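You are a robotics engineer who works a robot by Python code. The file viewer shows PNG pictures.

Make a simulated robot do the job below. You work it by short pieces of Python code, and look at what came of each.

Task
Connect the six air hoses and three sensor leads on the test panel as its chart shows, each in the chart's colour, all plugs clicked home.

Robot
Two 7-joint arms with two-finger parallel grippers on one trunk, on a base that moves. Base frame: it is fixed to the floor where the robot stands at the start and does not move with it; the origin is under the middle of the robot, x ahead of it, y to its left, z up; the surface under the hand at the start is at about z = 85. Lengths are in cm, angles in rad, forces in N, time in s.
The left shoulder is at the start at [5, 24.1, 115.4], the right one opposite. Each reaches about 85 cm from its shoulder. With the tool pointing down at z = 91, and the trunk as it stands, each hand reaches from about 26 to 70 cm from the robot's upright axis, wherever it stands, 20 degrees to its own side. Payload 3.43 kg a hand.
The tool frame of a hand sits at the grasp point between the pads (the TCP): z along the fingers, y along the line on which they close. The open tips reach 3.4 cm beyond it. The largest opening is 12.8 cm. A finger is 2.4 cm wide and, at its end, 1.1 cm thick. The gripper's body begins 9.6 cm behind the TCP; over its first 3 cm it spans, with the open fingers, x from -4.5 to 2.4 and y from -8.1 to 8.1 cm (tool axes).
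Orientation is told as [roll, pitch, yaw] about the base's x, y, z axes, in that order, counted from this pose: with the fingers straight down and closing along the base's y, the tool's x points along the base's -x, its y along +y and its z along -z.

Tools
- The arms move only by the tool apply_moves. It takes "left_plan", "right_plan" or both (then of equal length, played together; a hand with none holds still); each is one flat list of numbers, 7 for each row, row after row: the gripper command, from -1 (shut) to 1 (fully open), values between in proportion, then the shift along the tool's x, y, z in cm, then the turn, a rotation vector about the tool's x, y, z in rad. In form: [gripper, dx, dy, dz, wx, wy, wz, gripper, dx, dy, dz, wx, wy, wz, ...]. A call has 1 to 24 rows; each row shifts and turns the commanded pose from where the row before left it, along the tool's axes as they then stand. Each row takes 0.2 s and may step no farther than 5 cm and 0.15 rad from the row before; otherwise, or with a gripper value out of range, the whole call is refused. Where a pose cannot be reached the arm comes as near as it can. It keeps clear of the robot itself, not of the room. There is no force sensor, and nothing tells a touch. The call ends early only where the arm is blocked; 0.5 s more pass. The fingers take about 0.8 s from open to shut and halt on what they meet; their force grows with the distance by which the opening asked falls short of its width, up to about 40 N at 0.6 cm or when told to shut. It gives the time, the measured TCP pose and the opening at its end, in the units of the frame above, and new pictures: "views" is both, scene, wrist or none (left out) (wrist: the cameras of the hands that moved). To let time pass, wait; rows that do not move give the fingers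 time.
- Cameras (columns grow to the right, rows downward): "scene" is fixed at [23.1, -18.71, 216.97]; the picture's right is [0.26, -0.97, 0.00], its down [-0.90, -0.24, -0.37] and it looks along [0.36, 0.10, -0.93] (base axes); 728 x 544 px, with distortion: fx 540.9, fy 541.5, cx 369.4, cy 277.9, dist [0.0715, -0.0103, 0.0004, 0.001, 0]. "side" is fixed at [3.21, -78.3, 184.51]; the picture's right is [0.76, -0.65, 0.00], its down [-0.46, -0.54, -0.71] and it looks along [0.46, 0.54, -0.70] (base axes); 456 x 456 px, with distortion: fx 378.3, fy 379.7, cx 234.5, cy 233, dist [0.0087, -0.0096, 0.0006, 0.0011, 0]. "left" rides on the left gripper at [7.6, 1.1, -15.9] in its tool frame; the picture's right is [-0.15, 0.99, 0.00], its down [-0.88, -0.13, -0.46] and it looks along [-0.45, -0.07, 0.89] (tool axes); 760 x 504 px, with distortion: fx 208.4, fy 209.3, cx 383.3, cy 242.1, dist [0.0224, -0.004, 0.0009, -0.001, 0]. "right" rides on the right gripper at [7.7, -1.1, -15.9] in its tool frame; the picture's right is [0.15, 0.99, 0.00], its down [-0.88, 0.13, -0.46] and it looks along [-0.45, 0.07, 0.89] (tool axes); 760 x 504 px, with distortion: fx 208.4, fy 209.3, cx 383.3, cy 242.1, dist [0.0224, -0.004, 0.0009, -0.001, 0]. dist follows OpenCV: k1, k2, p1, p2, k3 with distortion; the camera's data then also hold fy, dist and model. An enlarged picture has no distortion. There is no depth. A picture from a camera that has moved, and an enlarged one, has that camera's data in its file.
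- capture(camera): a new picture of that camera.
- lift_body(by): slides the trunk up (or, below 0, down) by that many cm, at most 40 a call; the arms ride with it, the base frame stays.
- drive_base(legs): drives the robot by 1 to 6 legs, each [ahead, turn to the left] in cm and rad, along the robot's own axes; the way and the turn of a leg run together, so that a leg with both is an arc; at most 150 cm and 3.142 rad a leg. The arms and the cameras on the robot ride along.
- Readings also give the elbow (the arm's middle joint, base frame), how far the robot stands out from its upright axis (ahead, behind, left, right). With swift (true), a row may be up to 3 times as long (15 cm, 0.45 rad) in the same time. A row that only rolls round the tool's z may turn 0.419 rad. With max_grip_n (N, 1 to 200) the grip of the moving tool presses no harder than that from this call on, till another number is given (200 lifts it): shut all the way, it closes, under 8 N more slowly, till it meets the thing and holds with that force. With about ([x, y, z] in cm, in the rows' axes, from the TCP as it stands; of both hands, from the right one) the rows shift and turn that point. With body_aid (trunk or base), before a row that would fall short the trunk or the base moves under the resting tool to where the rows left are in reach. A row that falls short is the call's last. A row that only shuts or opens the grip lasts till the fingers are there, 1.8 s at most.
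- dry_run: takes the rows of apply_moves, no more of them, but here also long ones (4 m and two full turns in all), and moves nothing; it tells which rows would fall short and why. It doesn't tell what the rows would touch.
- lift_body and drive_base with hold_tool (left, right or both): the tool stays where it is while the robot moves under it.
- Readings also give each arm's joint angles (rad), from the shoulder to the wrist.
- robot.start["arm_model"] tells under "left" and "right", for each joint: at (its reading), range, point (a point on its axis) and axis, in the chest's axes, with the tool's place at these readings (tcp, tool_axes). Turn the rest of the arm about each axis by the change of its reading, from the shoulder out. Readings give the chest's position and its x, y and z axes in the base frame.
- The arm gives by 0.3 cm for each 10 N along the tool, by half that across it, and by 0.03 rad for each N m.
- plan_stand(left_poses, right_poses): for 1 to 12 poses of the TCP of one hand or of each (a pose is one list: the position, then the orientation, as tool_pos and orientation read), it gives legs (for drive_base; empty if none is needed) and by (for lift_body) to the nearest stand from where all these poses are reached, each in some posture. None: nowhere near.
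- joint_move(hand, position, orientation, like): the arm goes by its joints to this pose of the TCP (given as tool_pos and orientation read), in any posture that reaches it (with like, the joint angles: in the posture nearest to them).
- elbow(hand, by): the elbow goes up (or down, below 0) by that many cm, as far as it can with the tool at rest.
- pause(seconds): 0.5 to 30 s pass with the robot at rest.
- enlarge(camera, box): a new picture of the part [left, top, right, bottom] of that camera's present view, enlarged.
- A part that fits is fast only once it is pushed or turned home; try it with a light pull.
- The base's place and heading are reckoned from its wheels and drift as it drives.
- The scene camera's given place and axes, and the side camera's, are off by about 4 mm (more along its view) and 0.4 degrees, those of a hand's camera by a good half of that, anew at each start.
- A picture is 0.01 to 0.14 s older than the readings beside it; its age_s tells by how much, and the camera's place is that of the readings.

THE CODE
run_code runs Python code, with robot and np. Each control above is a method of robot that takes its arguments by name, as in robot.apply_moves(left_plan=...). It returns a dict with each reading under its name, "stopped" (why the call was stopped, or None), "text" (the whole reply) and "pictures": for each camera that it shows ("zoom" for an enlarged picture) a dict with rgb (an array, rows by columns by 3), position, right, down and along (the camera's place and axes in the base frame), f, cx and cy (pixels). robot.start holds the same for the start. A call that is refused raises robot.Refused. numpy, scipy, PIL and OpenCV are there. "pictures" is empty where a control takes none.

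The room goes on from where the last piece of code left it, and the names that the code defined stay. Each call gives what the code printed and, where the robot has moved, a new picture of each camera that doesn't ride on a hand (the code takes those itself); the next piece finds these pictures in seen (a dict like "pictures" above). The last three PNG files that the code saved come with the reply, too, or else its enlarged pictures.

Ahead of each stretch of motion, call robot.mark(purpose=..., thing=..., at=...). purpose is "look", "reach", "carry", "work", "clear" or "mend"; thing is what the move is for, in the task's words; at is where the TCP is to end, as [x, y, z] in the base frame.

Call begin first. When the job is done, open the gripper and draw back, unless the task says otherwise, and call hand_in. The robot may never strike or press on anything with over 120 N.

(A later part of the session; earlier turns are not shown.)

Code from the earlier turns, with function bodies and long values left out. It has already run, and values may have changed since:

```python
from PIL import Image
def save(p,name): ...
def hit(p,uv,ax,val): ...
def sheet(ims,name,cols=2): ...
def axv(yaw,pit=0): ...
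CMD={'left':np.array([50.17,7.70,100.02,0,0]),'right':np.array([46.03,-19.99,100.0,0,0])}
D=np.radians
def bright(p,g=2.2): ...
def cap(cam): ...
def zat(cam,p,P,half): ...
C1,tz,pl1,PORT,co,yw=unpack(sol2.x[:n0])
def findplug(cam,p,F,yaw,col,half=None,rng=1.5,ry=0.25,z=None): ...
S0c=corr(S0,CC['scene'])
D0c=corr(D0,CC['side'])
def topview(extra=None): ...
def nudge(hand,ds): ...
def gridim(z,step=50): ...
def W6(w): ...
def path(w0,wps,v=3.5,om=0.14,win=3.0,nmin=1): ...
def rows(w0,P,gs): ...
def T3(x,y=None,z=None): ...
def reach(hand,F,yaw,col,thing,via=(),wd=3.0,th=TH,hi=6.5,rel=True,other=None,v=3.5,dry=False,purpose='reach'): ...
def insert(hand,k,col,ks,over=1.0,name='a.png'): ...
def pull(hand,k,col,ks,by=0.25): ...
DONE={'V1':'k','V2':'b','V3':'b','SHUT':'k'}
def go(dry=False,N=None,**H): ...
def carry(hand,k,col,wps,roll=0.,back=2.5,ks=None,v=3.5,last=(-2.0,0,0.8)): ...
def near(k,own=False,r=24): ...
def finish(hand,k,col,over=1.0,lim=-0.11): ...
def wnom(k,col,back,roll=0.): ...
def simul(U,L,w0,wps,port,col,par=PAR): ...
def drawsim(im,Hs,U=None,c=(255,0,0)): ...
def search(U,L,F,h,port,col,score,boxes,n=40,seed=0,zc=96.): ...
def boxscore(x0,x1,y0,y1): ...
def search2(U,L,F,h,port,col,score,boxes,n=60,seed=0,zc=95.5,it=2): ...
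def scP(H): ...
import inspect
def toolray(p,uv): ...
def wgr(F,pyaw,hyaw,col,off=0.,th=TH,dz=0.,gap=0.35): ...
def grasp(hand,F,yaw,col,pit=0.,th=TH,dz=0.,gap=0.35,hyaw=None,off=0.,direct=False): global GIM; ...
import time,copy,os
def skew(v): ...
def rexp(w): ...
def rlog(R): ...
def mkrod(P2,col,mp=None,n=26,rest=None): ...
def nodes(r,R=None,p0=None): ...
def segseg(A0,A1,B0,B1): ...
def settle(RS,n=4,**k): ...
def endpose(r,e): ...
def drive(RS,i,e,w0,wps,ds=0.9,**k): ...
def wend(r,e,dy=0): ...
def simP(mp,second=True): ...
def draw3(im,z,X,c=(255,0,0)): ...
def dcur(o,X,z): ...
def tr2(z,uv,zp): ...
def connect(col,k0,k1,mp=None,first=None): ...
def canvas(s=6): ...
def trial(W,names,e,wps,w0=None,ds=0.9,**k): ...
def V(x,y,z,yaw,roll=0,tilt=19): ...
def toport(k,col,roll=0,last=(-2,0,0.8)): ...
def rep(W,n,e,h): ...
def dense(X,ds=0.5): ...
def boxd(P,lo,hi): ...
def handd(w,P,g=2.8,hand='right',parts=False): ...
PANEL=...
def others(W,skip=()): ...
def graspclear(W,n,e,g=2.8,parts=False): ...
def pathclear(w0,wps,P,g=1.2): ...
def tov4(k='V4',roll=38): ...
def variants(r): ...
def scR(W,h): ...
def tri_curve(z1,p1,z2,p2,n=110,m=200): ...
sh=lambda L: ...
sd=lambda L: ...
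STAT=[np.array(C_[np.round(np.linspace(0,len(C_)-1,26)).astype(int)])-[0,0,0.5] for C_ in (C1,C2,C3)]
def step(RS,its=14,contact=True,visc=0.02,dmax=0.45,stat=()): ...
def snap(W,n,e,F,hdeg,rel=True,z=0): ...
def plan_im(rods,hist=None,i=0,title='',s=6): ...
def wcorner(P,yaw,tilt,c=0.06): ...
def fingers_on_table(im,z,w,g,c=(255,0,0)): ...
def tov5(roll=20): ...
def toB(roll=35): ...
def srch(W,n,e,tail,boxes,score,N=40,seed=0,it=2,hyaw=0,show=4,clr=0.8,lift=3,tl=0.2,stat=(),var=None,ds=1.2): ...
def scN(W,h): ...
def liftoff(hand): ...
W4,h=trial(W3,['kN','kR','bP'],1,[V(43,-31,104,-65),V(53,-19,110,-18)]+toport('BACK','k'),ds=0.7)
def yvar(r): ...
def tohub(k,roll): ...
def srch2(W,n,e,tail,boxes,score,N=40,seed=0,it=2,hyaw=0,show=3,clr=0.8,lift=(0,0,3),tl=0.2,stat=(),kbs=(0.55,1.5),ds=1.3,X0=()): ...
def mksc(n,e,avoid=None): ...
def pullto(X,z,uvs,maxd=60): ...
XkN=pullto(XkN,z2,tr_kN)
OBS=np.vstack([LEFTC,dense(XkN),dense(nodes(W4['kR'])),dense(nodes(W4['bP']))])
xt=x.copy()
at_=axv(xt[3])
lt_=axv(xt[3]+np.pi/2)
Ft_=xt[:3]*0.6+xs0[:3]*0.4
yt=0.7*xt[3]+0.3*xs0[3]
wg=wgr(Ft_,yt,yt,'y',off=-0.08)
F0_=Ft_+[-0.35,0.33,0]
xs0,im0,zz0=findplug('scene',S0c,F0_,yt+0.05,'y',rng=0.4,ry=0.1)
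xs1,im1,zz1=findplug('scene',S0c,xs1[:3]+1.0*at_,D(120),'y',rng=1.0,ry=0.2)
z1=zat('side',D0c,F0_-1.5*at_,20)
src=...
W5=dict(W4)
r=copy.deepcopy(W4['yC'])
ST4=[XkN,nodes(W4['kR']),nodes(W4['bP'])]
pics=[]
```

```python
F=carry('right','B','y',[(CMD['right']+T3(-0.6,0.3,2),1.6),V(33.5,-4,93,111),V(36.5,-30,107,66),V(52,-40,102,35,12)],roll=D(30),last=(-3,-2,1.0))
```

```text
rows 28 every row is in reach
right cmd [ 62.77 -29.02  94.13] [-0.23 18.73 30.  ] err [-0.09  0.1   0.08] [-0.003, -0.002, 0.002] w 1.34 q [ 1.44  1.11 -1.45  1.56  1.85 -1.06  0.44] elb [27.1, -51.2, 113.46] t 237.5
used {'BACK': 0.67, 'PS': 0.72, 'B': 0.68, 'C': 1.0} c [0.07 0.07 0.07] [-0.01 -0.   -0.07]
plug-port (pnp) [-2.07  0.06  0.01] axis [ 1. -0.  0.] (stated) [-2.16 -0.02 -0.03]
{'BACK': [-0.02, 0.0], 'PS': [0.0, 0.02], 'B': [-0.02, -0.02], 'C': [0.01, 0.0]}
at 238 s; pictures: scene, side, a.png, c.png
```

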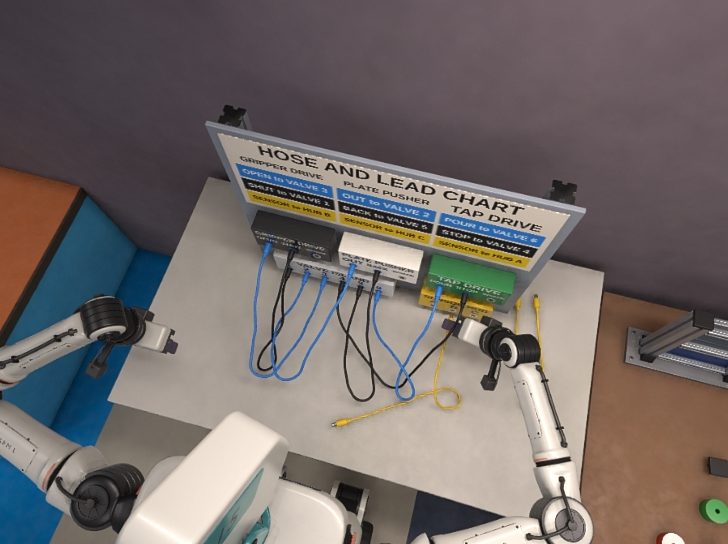

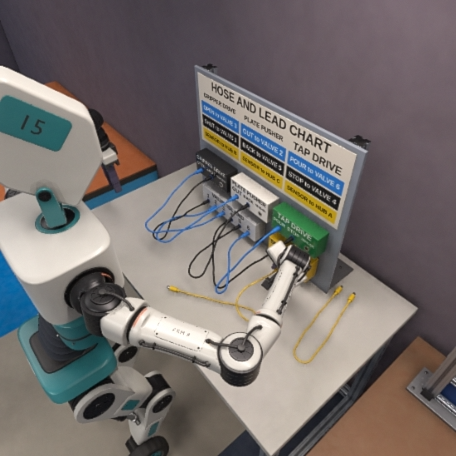

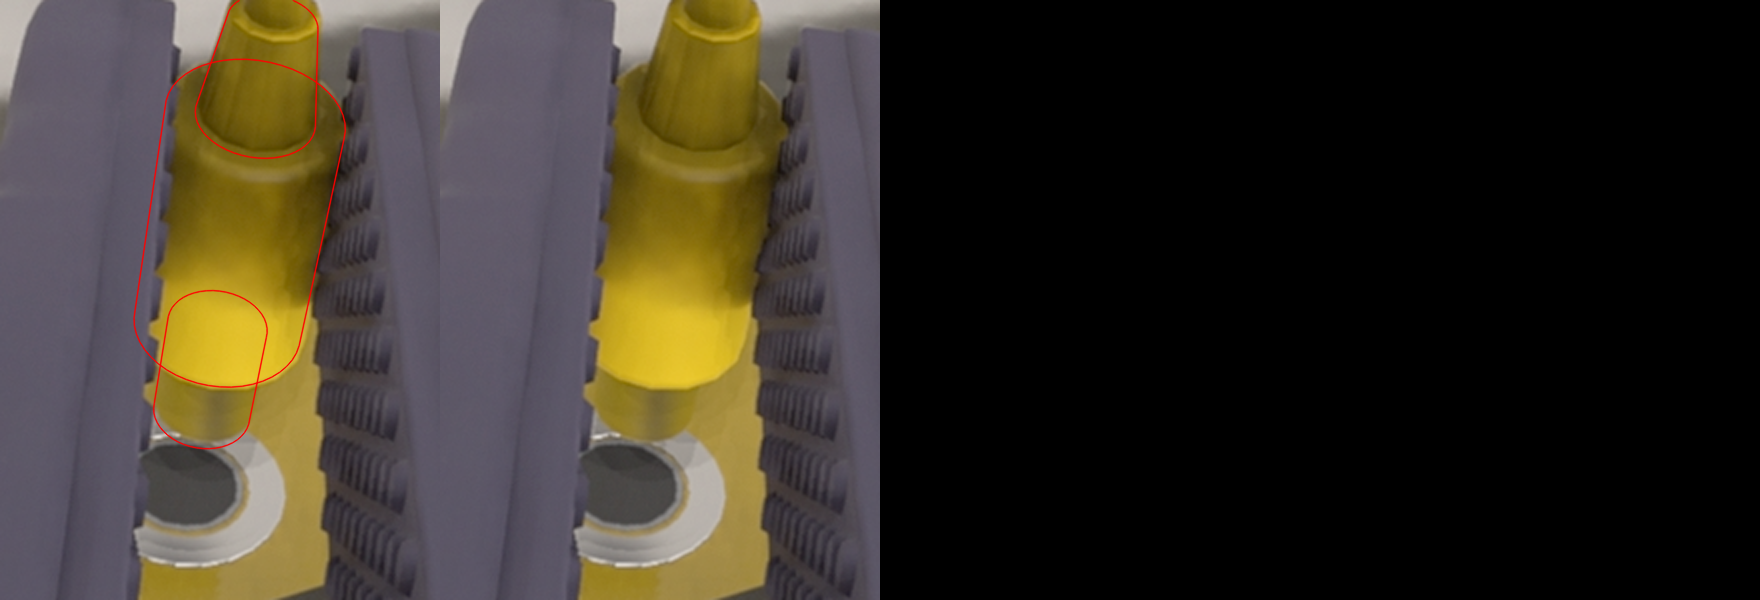

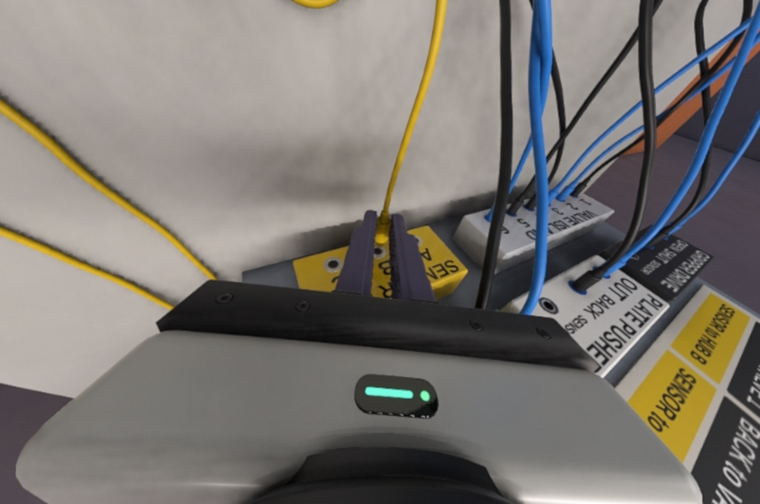

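```python
ks=near('B'); print(ks); r=insert('right','B','y',ks,over=0.9); print(r)
```

```text
['BACK', 'PS', 'POUR', 'STOP', 'TS', 'V5', 'V6', 'A', 'C']
offset [ 2.07 -0.04 -0.  ]
right cmd [ 64.38 -29.06  94.12] [-0.23 18.73 30.  ] err [-0.26  0.09 -0.05] [-0.002, 0.007, 0.006] w 1.34 q [ 1.44  1.07 -1.44  1.49  1.86 -1.08  0.41] elb [28.35, -50.32, 113.44] t 238.7
entered [-0.75  0.01 -0.05]
right cmd [ 65.73 -29.07  94.12] [-0.23 18.73 30.  ] err [-0.74  0.09  0.16] [-0.003, 0.018, 0.011] w 1.34 q [ 1.44  1.03 -1.43  1.42  1.87 -1.11  0.39] elb [29.43, -49.36, 113.33] t 239.9
plug-port [ 0.09  0.02 -0.07] on axis [0.014, -0.024, 0.0]
0.013918761882308672
at 240 s; pictures: scene, side, a.png
```

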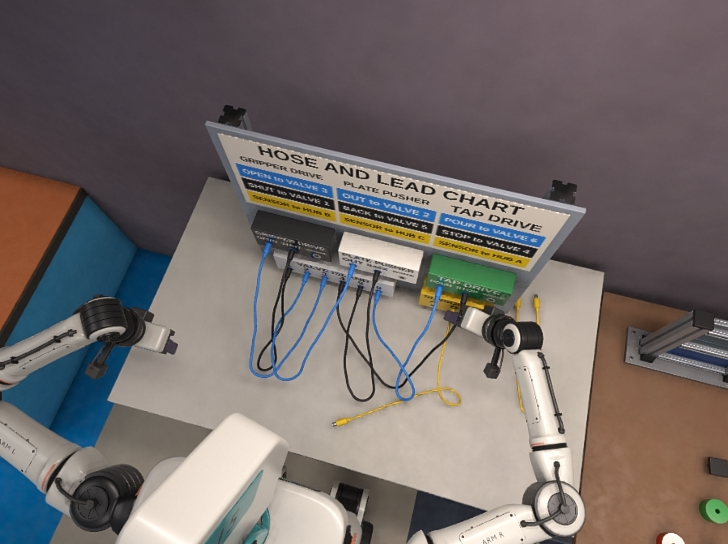

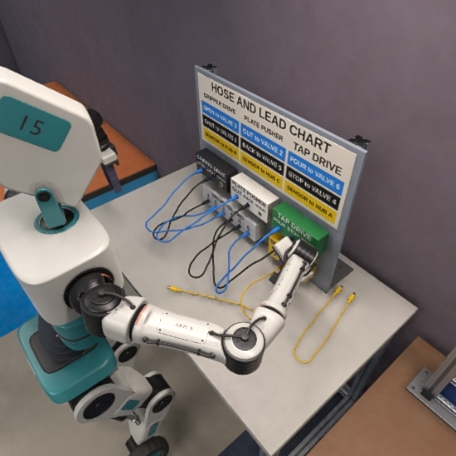

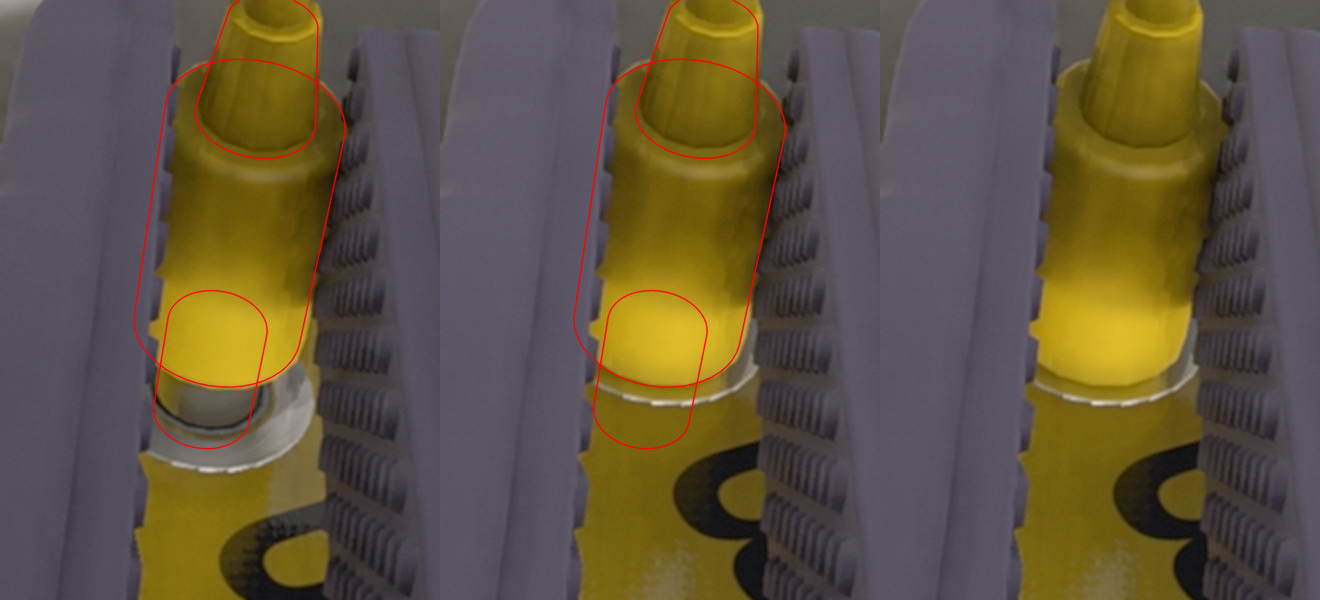

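```python
d,i_=pull('right','B','y',ks,by=0.25); sheet(i_,'a.png',2)
if d>-0.08: DONE['B']='y'
xk,im,zz=findplug('scene',S0c,hit(seen['scene'],(336,424),2,85.8),D(120),'y',rng=1.5,ry=0.3); xk2,im2,zz=findplug('side',D0c,xk[:3],xk[3],'y',rng=0.6)
z2=zat('scene',S0c,np.array([50,-20,88.]),100); z1=zat('side',D0c,np.array([50,-19,89.]),60); sheet([gridim(z2),gridim(z1)],'c.png',2); sheet([im,im2],'b.png',2)
```

```text
right cmd [ 64.58 -29.06  94.12] [-0.23 18.73 30.  ] err [ 0.4   0.19 -0.1 ] [-0.004, -0.009, -0.002] w 1.34 q [ 1.45  1.06 -1.46  1.47  1.86 -1.05  0.41] elb [28.77, -50.04, 113.65] t 240.9
plug-port [ 0.1   0.02 -0.05] on axis [0.038, -0.016, 0.0]
scene plug [35.72 -7.27 85.8 ] 121.3 res 0.17
side plug [35.72 -7.27 85.8 ] 121.2 res 0.19
at 241 s; pictures: scene, side, a.png, c.png, b.png
```

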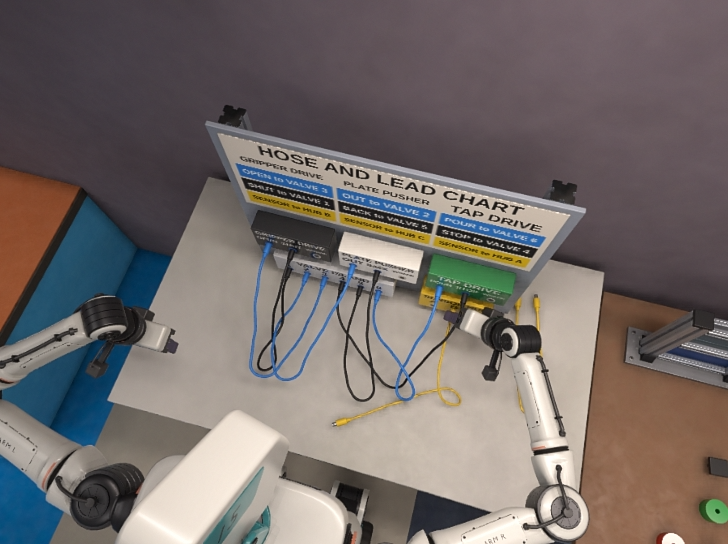

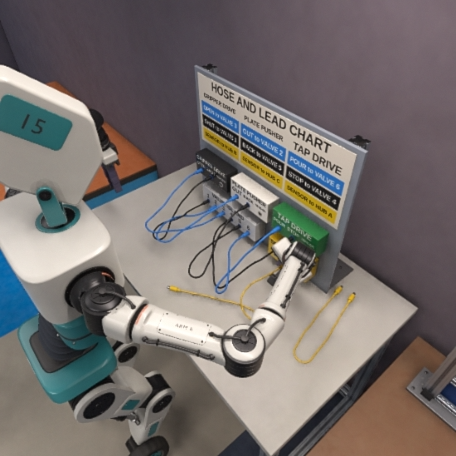

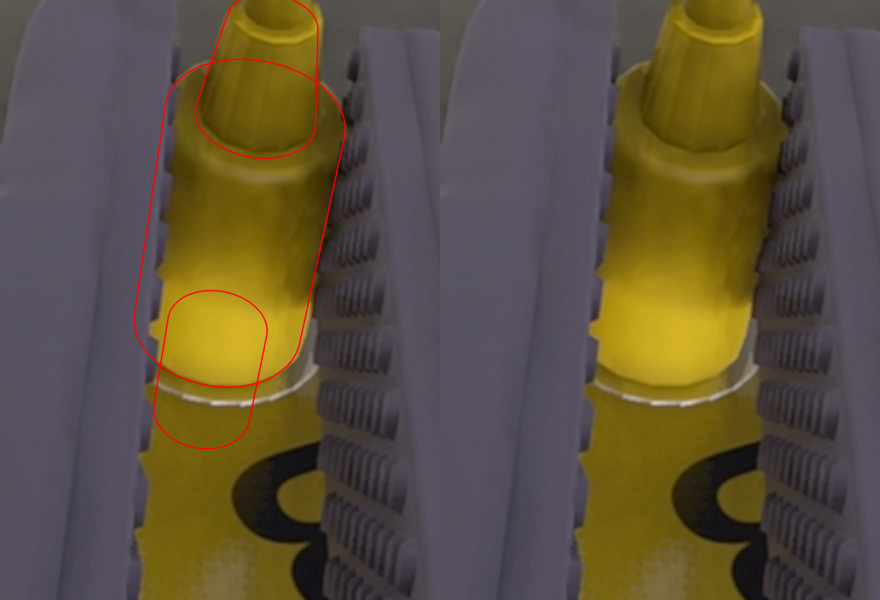

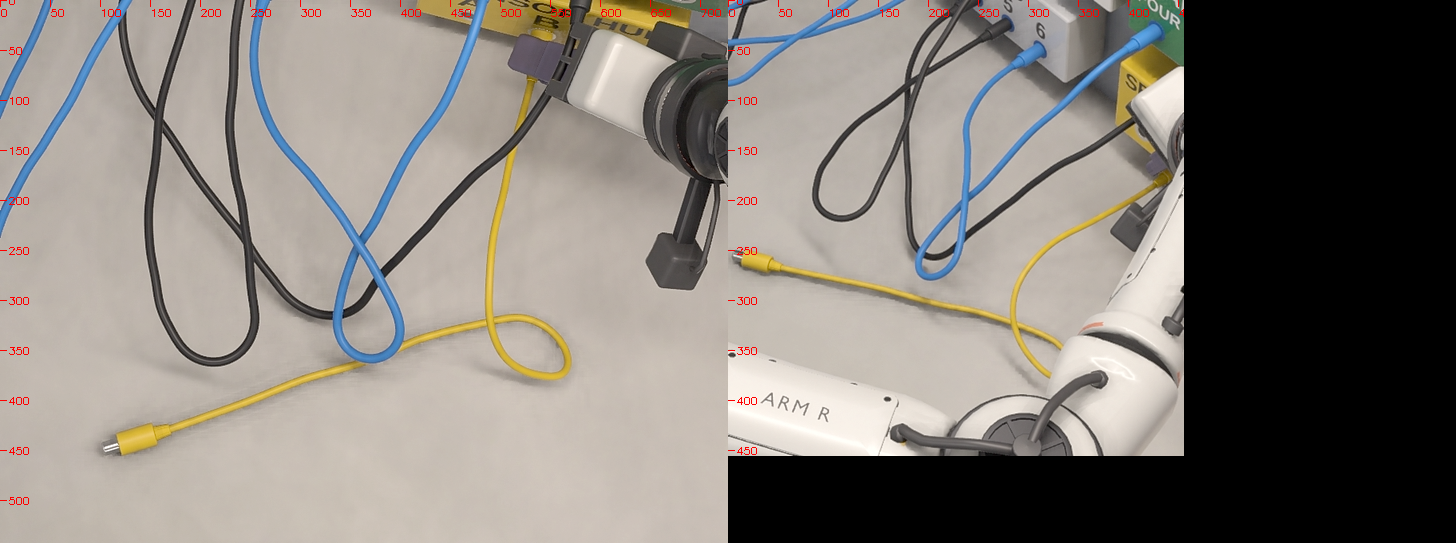

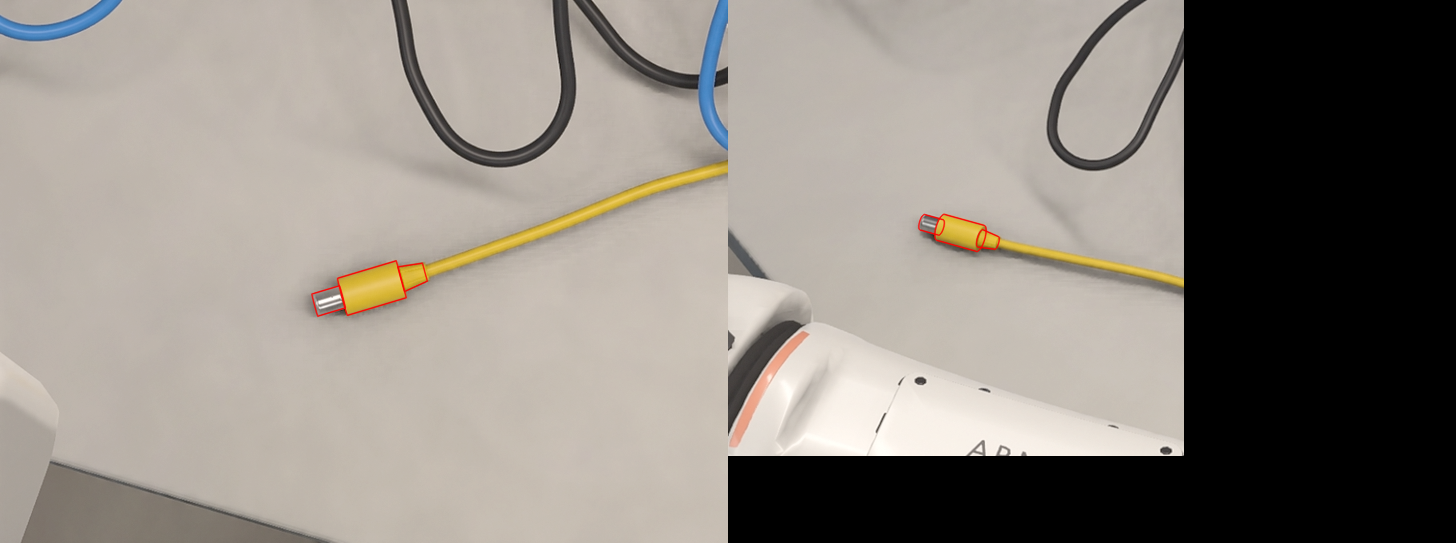

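```python
best=None
for kb in (0.9,1.0,1.15,1.3):
    RS=[copy.deepcopy(W5['yC'])]; RS[0]['k']*=kb; w0=wend(RS[0],0); wps=[w0+T3(-0.6,0.3,2),V(33.5,-4,93,111),V(36.5,-30,107,66),V(52,-40,102,35,12)]+tohub('B',30); h=drive(RS,0,0,w0,wps,ds=0.8,stat=ST4)
    oy=np.array([(530,80),(515,150),(500,220),(490,290),(495,340),(520,370),(555,376),(568,355),(550,328),(515,317),(470,324),(410,344),(340,368),(270,392),(200,418),(120,442)],float); e_=dcur(oy,nodes(RS[0]),z2); print(kb,endpose(RS[0],1),e_)
    if best is None or e_<best[0]: best=(e_,kb,RS[0])
W6_=dict(W5); W6_['yC']=best[2]; snap(W6_,'yC',1,xk[:3],121)
im=gridim(z2); draw3(im,z2,nodes(W6_['yC'])); Image.fromarray(im).save('b.png')
pics=[]; t0=time.time()
for via in ([V(33,-6,98,115),V(38,-3,110,80),V(52,4,111,25)],[V(34,-14,98,125),V(38,-16,112,90),V(52,-2,113,35)],[V(31,-3,94,125),V(33,0,104,95),V(48,6,110,35)]):
    W,h=trial(W6_,['yC','bP','kR','kN'],1,via+toport('GS','y',last=(-2.5,0,1)),ds=0.4,stat=STAT[:1],dmax=0.3,its=20); X=nodes(W['yC']); R_=W['yC']['R']; kap=np.degrees(np.arccos(np.clip((R_[1:,:,0]*R_[:-1,:,0]).sum(1),-1,1)))
    print(time.time()-t0,np.round(X[::2],1).tolist(),kap.max().round()); pics.append(plan_im(W.values(),h,0,''))
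sheet(pics,'a.png',3)
```

```text
0.9 (array([37.01, -4.12, 85.68]), np.float64(118.76997405258214), np.float64(1.6855917901408208)) 1.3613152745427584
1.0 (array([36.95, -4.93, 85.65]), np.float64(118.701789131357), np.float64(0.3183055038253463)) 1.0381351171860238
1.15 (array([37.43, -6.51, 85.7 ]), np.float64(109.87913241936195), np.float64(2.3947166712892223)) 1.6306560865585837
1.3 (array([37.33, -8.44, 85.7 ]), np.float64(109.01041110190327), np.float64(2.386430294770092)) 1.981693391679571
yC (array([36.11, -6.99, 85.7 ]), np.float64(116.0786550851832), np.float64(2.4140079264804917))
3.2073559761047363 [[67.8, -27.5, 91.6], [62.5, -26.6, 91.3], [58.8, -24.0, 90.9], [55.7, -20.5, 90.4], [53.0, -16.8, 90.0], [50.4, -13.0, 89.6], [47.5, -9.5, 88.9], [47.5, -5.8, 91.0], [49.9, -3.9, 94.4], [52.5, -1.8, 97.7], [55.2, 0.8, 100.3], [58.7, 3.1, 102.2], [62.7, 5.1, 103.5], [68.0, 5.7, 104.1]] 35.0
7.0965845584869385 [[67.8, -27.5, 91.6], [62.5, -26.6, 91.3], [58.8, -24.0, 90.9], [55.7, -20.5, 90.4], [53.0, -16.8, 90.0], [50.4, -13.0, 89.6], [47.5, -9.5, 88.9], [47.5, -5.8, 91.0], [49.9, -3.9, 94.4], [52.5, -1.8, 97.7], [55.2, 0.8, 100.3], [58.7, 3.1, 102.2], [62.7, 5.1, 103.5], [68.0, 5.7, 104.1]] 35.0
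10.205737590789795 [[67.8, -27.5, 91.6], [62.5, -26.6, 91.3], [58.8, -24.0, 90.9], [55.7, -20.5, 90.4], [53.0, -16.8, 90.0], [50.4, -13.0, 89.6], [47.5, -9.5, 88.9], [47.5, -5.8, 91.0], [49.9, -3.9, 94.4], [52.5, -1.8, 97.7], [55.2, 0.8, 100.3], [58.7, 3.1, 102.2], [62.7, 5.1, 103.5], [68.0, 5.7, 104.1]] 35.0
at 241 s; pictures: b.png, a.png
```

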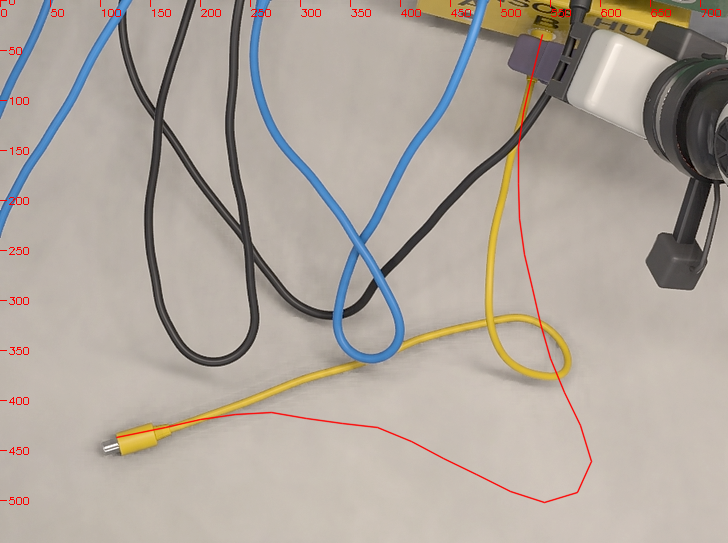

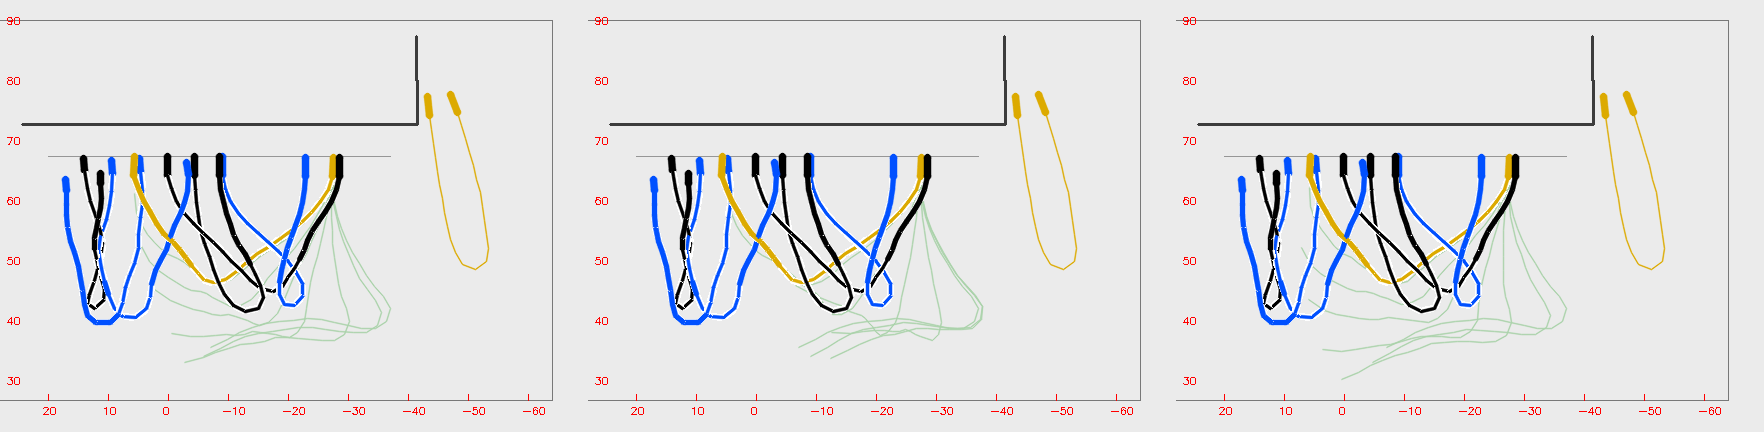

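```python
pics=[]
for kb in (0.8,1.0):
    RS=[copy.deepcopy(W5['yC'])]; RS[0]['k']*=kb; w0=wend(RS[0],0); wps=[w0+T3(-0.6,0.3,2),V(33.5,-4,93,111),V(36.5,-30,107,66),V(52,-40,102,35,12)]+tohub('B',30); h=drive(RS,0,0,w0,wps,ds=0.8,stat=ST4); Wc=dict(W5,yC=RS[0])
    for via in ([V(34,-6,98,115),V(39,-3,110,80),V(52,4,111,25)],[V(33,0,93,115),V(36,4,104,85),V(50,6,110,30)]):
        W,h=trial(Wc,['yC','bP','kR','kN'],1,via+toport('GS','y',last=(-2.5,0,1)),ds=0.4,stat=STAT[:1],dmax=0.25,its=20); X=nodes(W['yC']); R_=W['yC']['R']; kap=np.degrees(np.arccos(np.clip((R_[1:,:,0]*R_[:-1,:,0]).sum(1),-1,1)))
        print(np.round(X[::3],1).tolist(),kap.max().round()); pics.append(plan_im(W.values(),h,0,''))
sheet(pics,'a.png',2)
via=[V(54,-35,100,15,20),V(40,-26,104,70,4),V(37.5,-13,99,112)]
PP=reach('right',xk[:3],xk[3],'y','yellow plug',via=via,wd=2.9,hi=5.5,dry=True)['right']; P_=np.vstack([OBS,PANEL]); print([round(float(handd(w,P_,2.9)),1) for w in PP])
```

```text
[[67.8, -27.5, 91.6], [60.3, -26.0, 91.3], [54.5, -22.2, 91.1], [50.3, -16.8, 91.2], [48.1, -10.5, 89.7], [51.9, -6.6, 92.4], [54.1, -3.4, 98.1], [57.4, 1.3, 101.9], [62.6, 5.3, 103.7]] 40.0
[[67.8, -27.5, 91.6], [60.5, -25.5, 91.0], [55.8, -20.6, 89.8], [52.8, -14.5, 88.3], [51.3, -8.6, 85.3], [55.2, -5.2, 88.2], [56.5, -2.7, 94.5], [58.5, 1.4, 99.6], [62.7, 5.3, 103.4]] 43.0
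[[67.8, -27.5, 91.6], [60.3, -25.9, 91.3], [54.6, -22.0, 91.2], [50.4, -16.5, 91.3], [47.8, -10.4, 89.7], [51.6, -6.3, 92.4], [54.0, -3.3, 98.1], [57.4, 1.3, 101.9], [62.6, 5.3, 103.9]] 40.0
[[67.8, -27.5, 91.6], [60.5, -25.5, 91.1], [55.8, -20.6, 90.0], [52.8, -14.5, 88.4], [51.4, -8.6, 85.3], [55.1, -5.1, 88.3], [56.4, -2.6, 94.7], [58.4, 1.4, 99.8], [62.6, 5.3, 103.5]] 42.0
rows 22 every row is in reach
[1.4, 1.5, 1.7, 2.9, 4.4, 5.7, 6.4, 6.7, 7.6, 8.2, 8.6, 9.4, 8.8, 7.5, 6.3, 5.7, 5.9, 4.4, 2.9, 2.5, 2.4, 2.2]
at 241 s; pictures: scene, side, a.png
```

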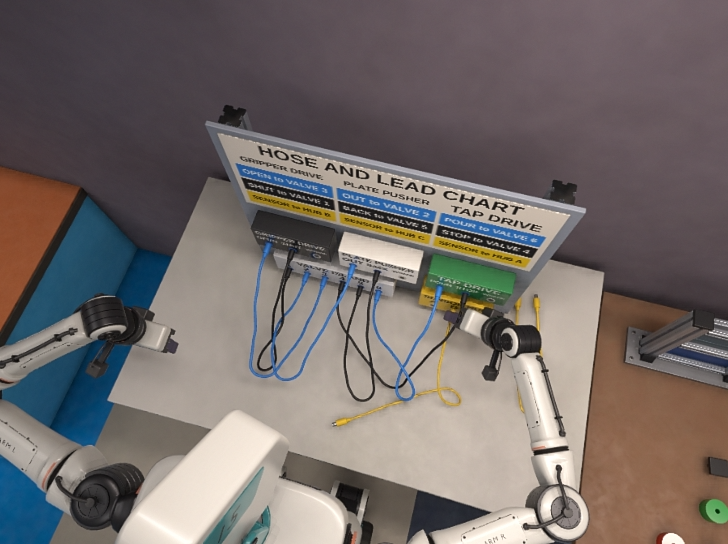

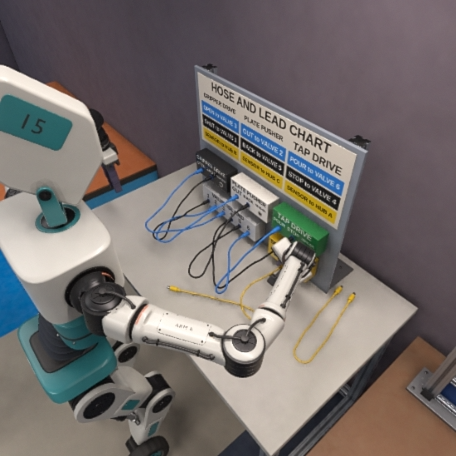

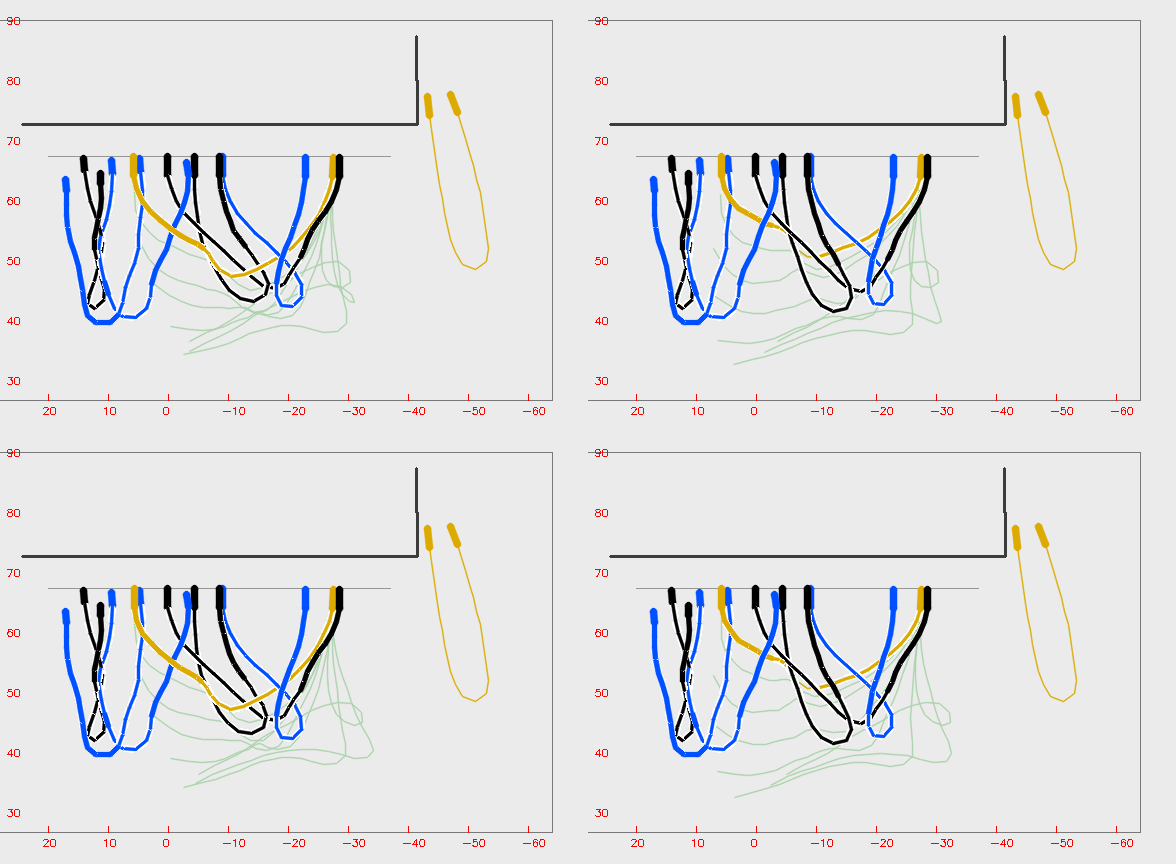

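```python
reach('right',xk[:3],xk[3],'y','yellow sensor lead plug (for the gripper drive SENSOR)',via=via,wd=2.9,hi=5.5)
p=cap('right'); x,im,zz=findplug('right',p,xk[:3],xk[3],'y',rng=0.8); Image.fromarray(im).save('a.png'); save(p,'b.png')
```

```text
right cmd [ 64.58 -29.06  94.12] [-0.23 18.73 30.  ] err [-0.16 -0.01 -0.  ] [0.003, 0.0, 0.005] w 2.94 q [ 1.45  1.06 -1.46  1.47  1.87 -1.07  0.4 ] elb [28.6, -50.15, 113.8] t 241.8
right cmd [37.07 -9.48 92.04] [121.31  19.     0.  ] err [-0.11 -0.01  0.02] [-0.003, -0.005, -0.001] w 2.94 q [ 1.48  0.81 -1.49  2.24  1.73 -1.37 -0.71] elb [34.53, -45.1, 113.27] t 246.4
right plug [35.7 -7.3 85.8] 121.4 res 0.35
at 246 s; pictures: scene, side, a.png, b.png
```

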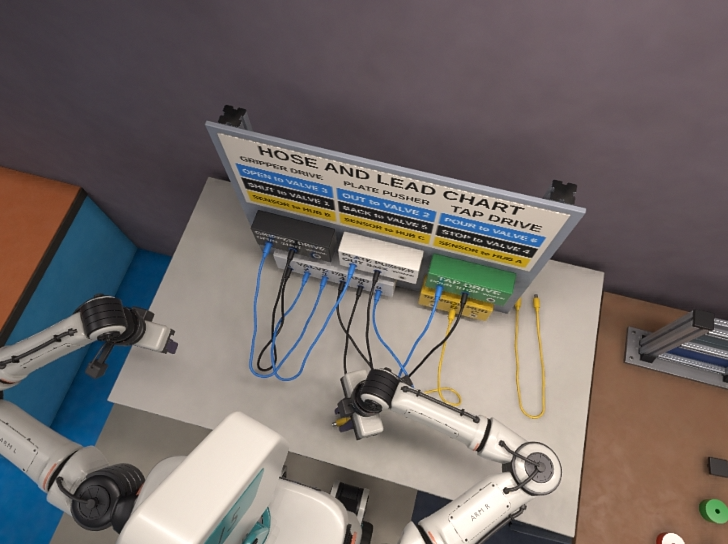

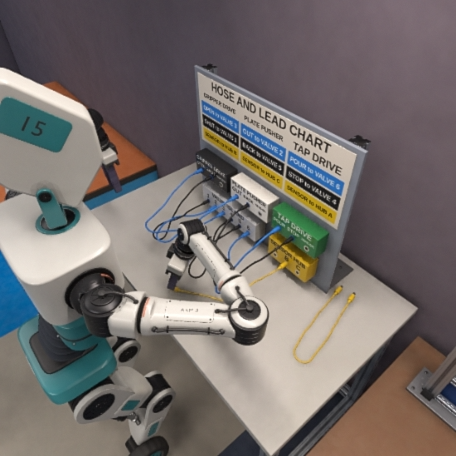

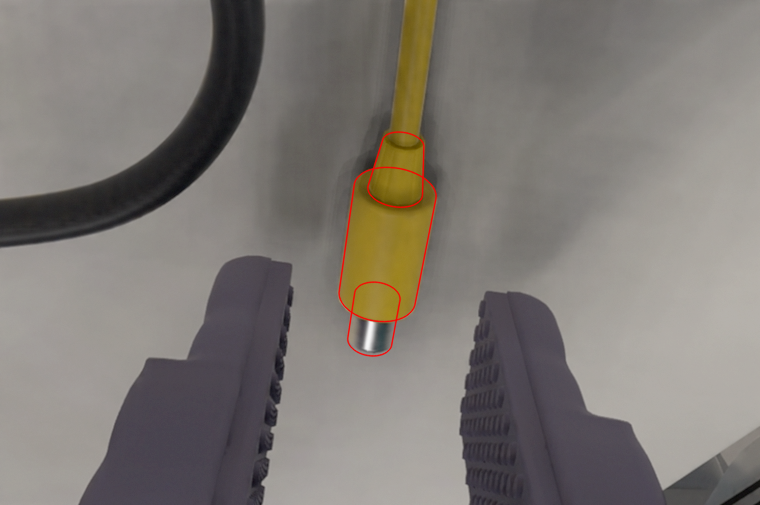

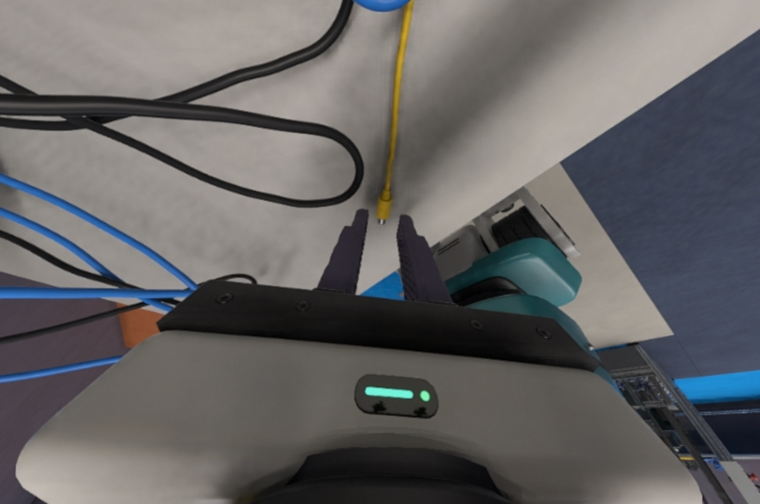

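```python
vias=[V(34,-1.5,93.5,115),V(37.5,1,104,85),V(50,4,110,30,4)]
pre=wnom('GS','y',2.2,D(8)); wps=[CMD['right']]+vias+[pre+T3(-2.5,0,0.8),pre,wnom('GS','y',-1.2,D(8))]
PP=go(dry=True,right=dict(wps=wps,om=0.148,win=2.2))['right']; print([round(float(handd(w,P_,1.4)),1) for w in PP])
t=robot.dry_run(right_plan=rows(CMD['right'],PP[np.unique(np.round(np.linspace(0,len(PP)-1,24)).astype(int))],np.zeros(24)))['text']
if 'every row' in t:
    ims=grasp('right',x[:3],x[3],'y')
    F=carry('right','GS','y',[(CMD['right']+T3(-0.3,0.5,2.5),2)]+vias,roll=D(8),last=(-2.5,0,0.8),v=3.0)
```

```text
rows 21 every row is in reach
[3.1, 4.9, 7.5, 6.7, 5.9, 5.7, 6.8, 7.8, 8.3, 8.7, 8.3, 8.1, 8.0, 7.9, 7.3, 5.9, 4.4, 3.7, 2.0, -0.1, -0.5]
right cmd [37.05 -9.51 88.74] [121.37  19.     0.  ] err [-0.15  0.02 -0.04] [-0.007, -0.003, 0.006] w 2.94 q [ 1.41  0.81 -1.54  2.23  1.64 -1.32 -0.73] elb [34.46, -45.18, 111.39] t 247.6
at grasp [-0.06  0.07  0.  ] 0.04681626565262611 0.34274394192221264
in tool [-1.41  0.03  3.51] [-0.95 -0.01  0.32] nominal [-1.49  0.    3.62]
held [-1.44  0.07  3.57]
right cmd [37.05 -9.51 88.74] [121.37  19.     0.  ] err [-0.16  0.01 -0.04] [-0.007, -0.003, 0.006] w 1.37 q [ 1.41  0.81 -1.54  2.23  1.64 -1.32 -0.73] elb [34.46, -45.18, 111.39] t 248.3
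rows 23 every row is in reach
right cmd [ 63.37   5.31 106.96] [-0.23 18.59  8.  ] err [-0.11  0.14 -0.13] [0.001, -0.004, 0.008] w 1.37 q [ 1.87  0.06 -1.57  1.18  1.6  -1.44  1.16] elb [41.31, -23.89, 124.58] t 253.3
used {'OPEN': 0.67, 'SHUT': 0.53, 'GS': 0.51, 'OUT': 0.62, 'BACK': 0.61, 'PS': 1.0, 'V1': 0.67, 'V2': 0.67, 'V3': 0.68, 'V4': 0.68, 'V5': 0.68, 'V6': 0.67} c [-0.06  0.    0.11] [ 0.09  0.03 -0.04]
plug-port (pnp) [-2.24  0.12 -0.12] axis [1. 0. 0.] (stated) [-2.31  0.16 -0.02]
{'OPEN': [0.0, 0.0], 'SHUT': [0.01, -0.0], 'GS': [0.06, 0.0], 'OUT': [0.0, -0.02], 'BACK': [-0.02, -0.01], 'PS': [-0.01, -0.03], 'V1': [0.01, 0.01], 'V2': [0.0, 0.01], 'V3': [-0.0, 0.01], 'V4': [-0.03, 0.01], 'V5': [-0.01, 0.0], 'V6': [0.0, 0.0]}
at 254 s; pictures: scene, side, b.png, a.png, c.png
```

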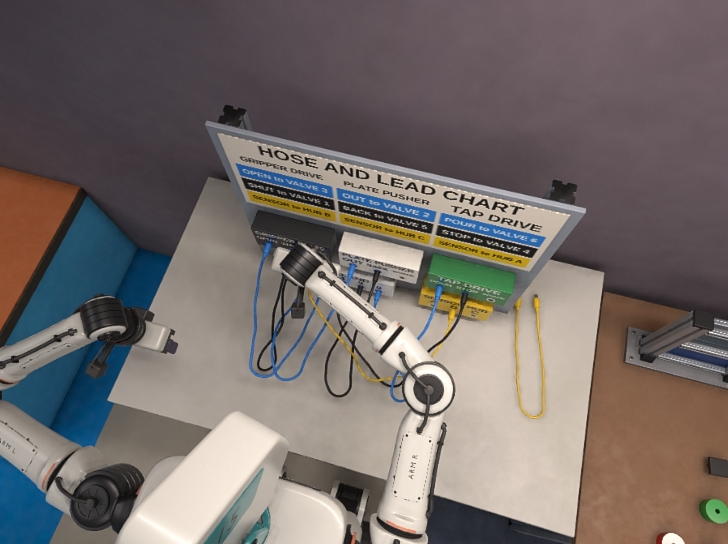

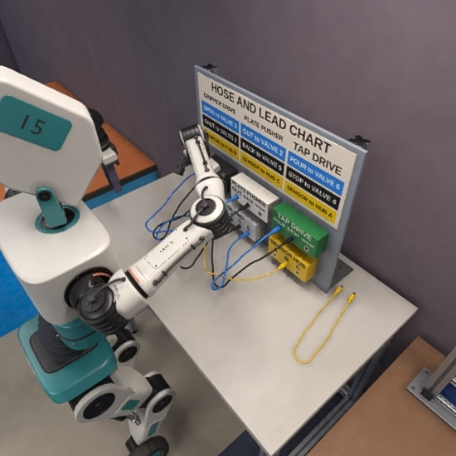

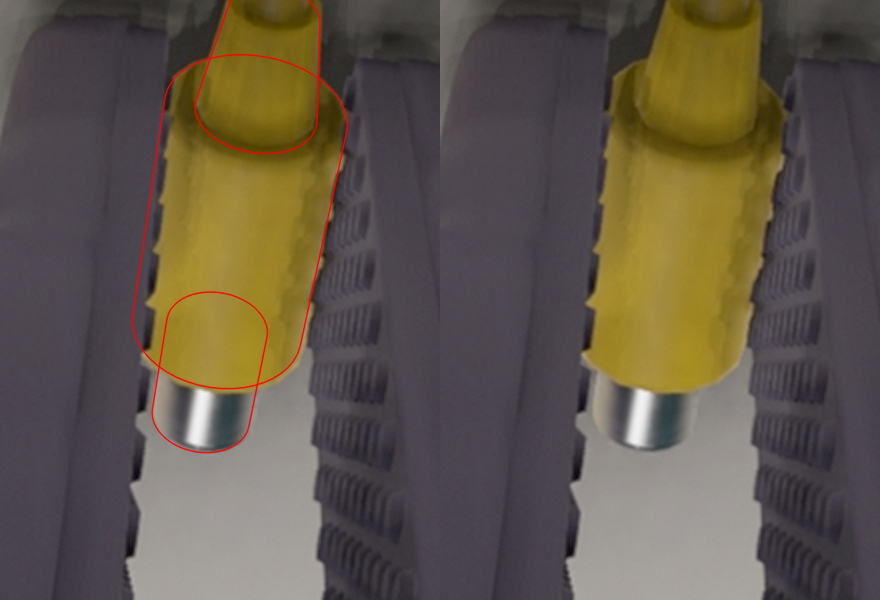

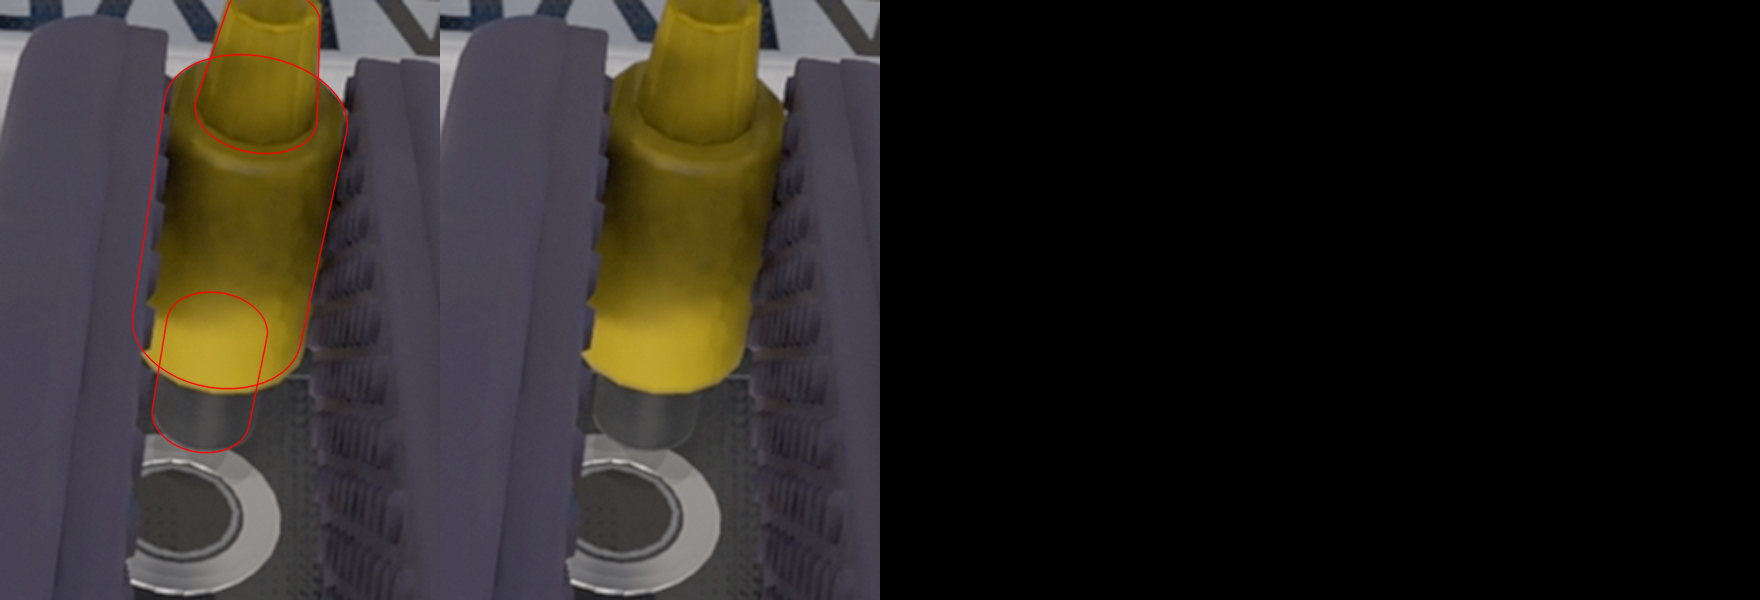

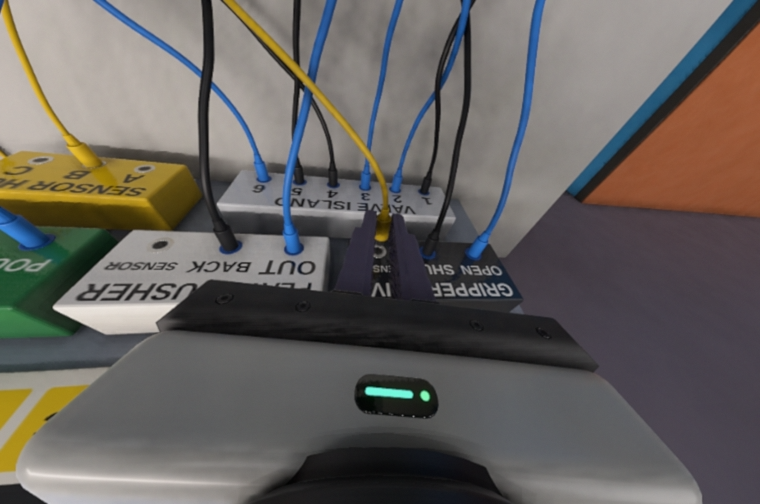

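```python
PORT['GS']=PORT['GS']+[0,0.05,0]; nudge('right',0.03)
finish('right','GS','y',over=0.9)
top=topview(); Image.fromarray(top).save('b.png')
z2=zat('scene',S0c,np.array([54,-20,92.]),100); z1=zat('side',D0c,np.array([55,-22,93.]),60); sheet([gridim(z2),gridim(z1)],'c.png',2); print(DONE)
```

```text
offset [ 2.23 -0.09  0.12]
right cmd [ 65.15   5.22 107.08] [-0.23 18.59  8.  ] err [-0.3   0.13 -0.13] [-0.007, 0.006, -0.001] w 1.37 q [ 1.86  0.02 -1.56  1.07  1.6  -1.45  1.09] elb [41.75, -22.73, 124.29] t 255.0
entered [-0.61  0.   -0.03]
right cmd [ 66.5    5.21 107.08] [-0.23 18.59  8.  ] err [-1.02  0.2  -0.11] [-0.009, 0.021, 0.003] w 1.37 q [ 1.85 -0.01 -1.56  0.99  1.61 -1.46  1.04] elb [41.67, -21.73, 123.81] t 256.1
plug-port [ 0.04  0.   -0.02] on axis [0.019, -0.003, 0.0]
right cmd [ 65.35   5.22 107.08] [-0.23 18.59  8.  ] err [ 0.14  0.07 -0.2 ] [-0.003, -0.002, -0.001] w 1.37 q [ 1.85  0.01 -1.56  1.06  1.58 -1.45  1.09] elb [41.35, -22.41, 124.08] t 256.9
plug-port [ 0.03  0.   -0.03] on axis [-0.003, -0.004, 0.0]
{'V1': 'k', 'V2': 'b', 'V3': 'b', 'SHUT': 'k', 'OPEN': 'b', 'OUT': 'b', 'V6': 'b', 'POUR': 'b', 'STOP': 'k', 'V4': 'k', 'V5': 'k', 'BACK': 'k', 'B': 'y', 'GS': 'y'}
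at 257 s; pictures: scene, side, a.png, b.png, c.png
```

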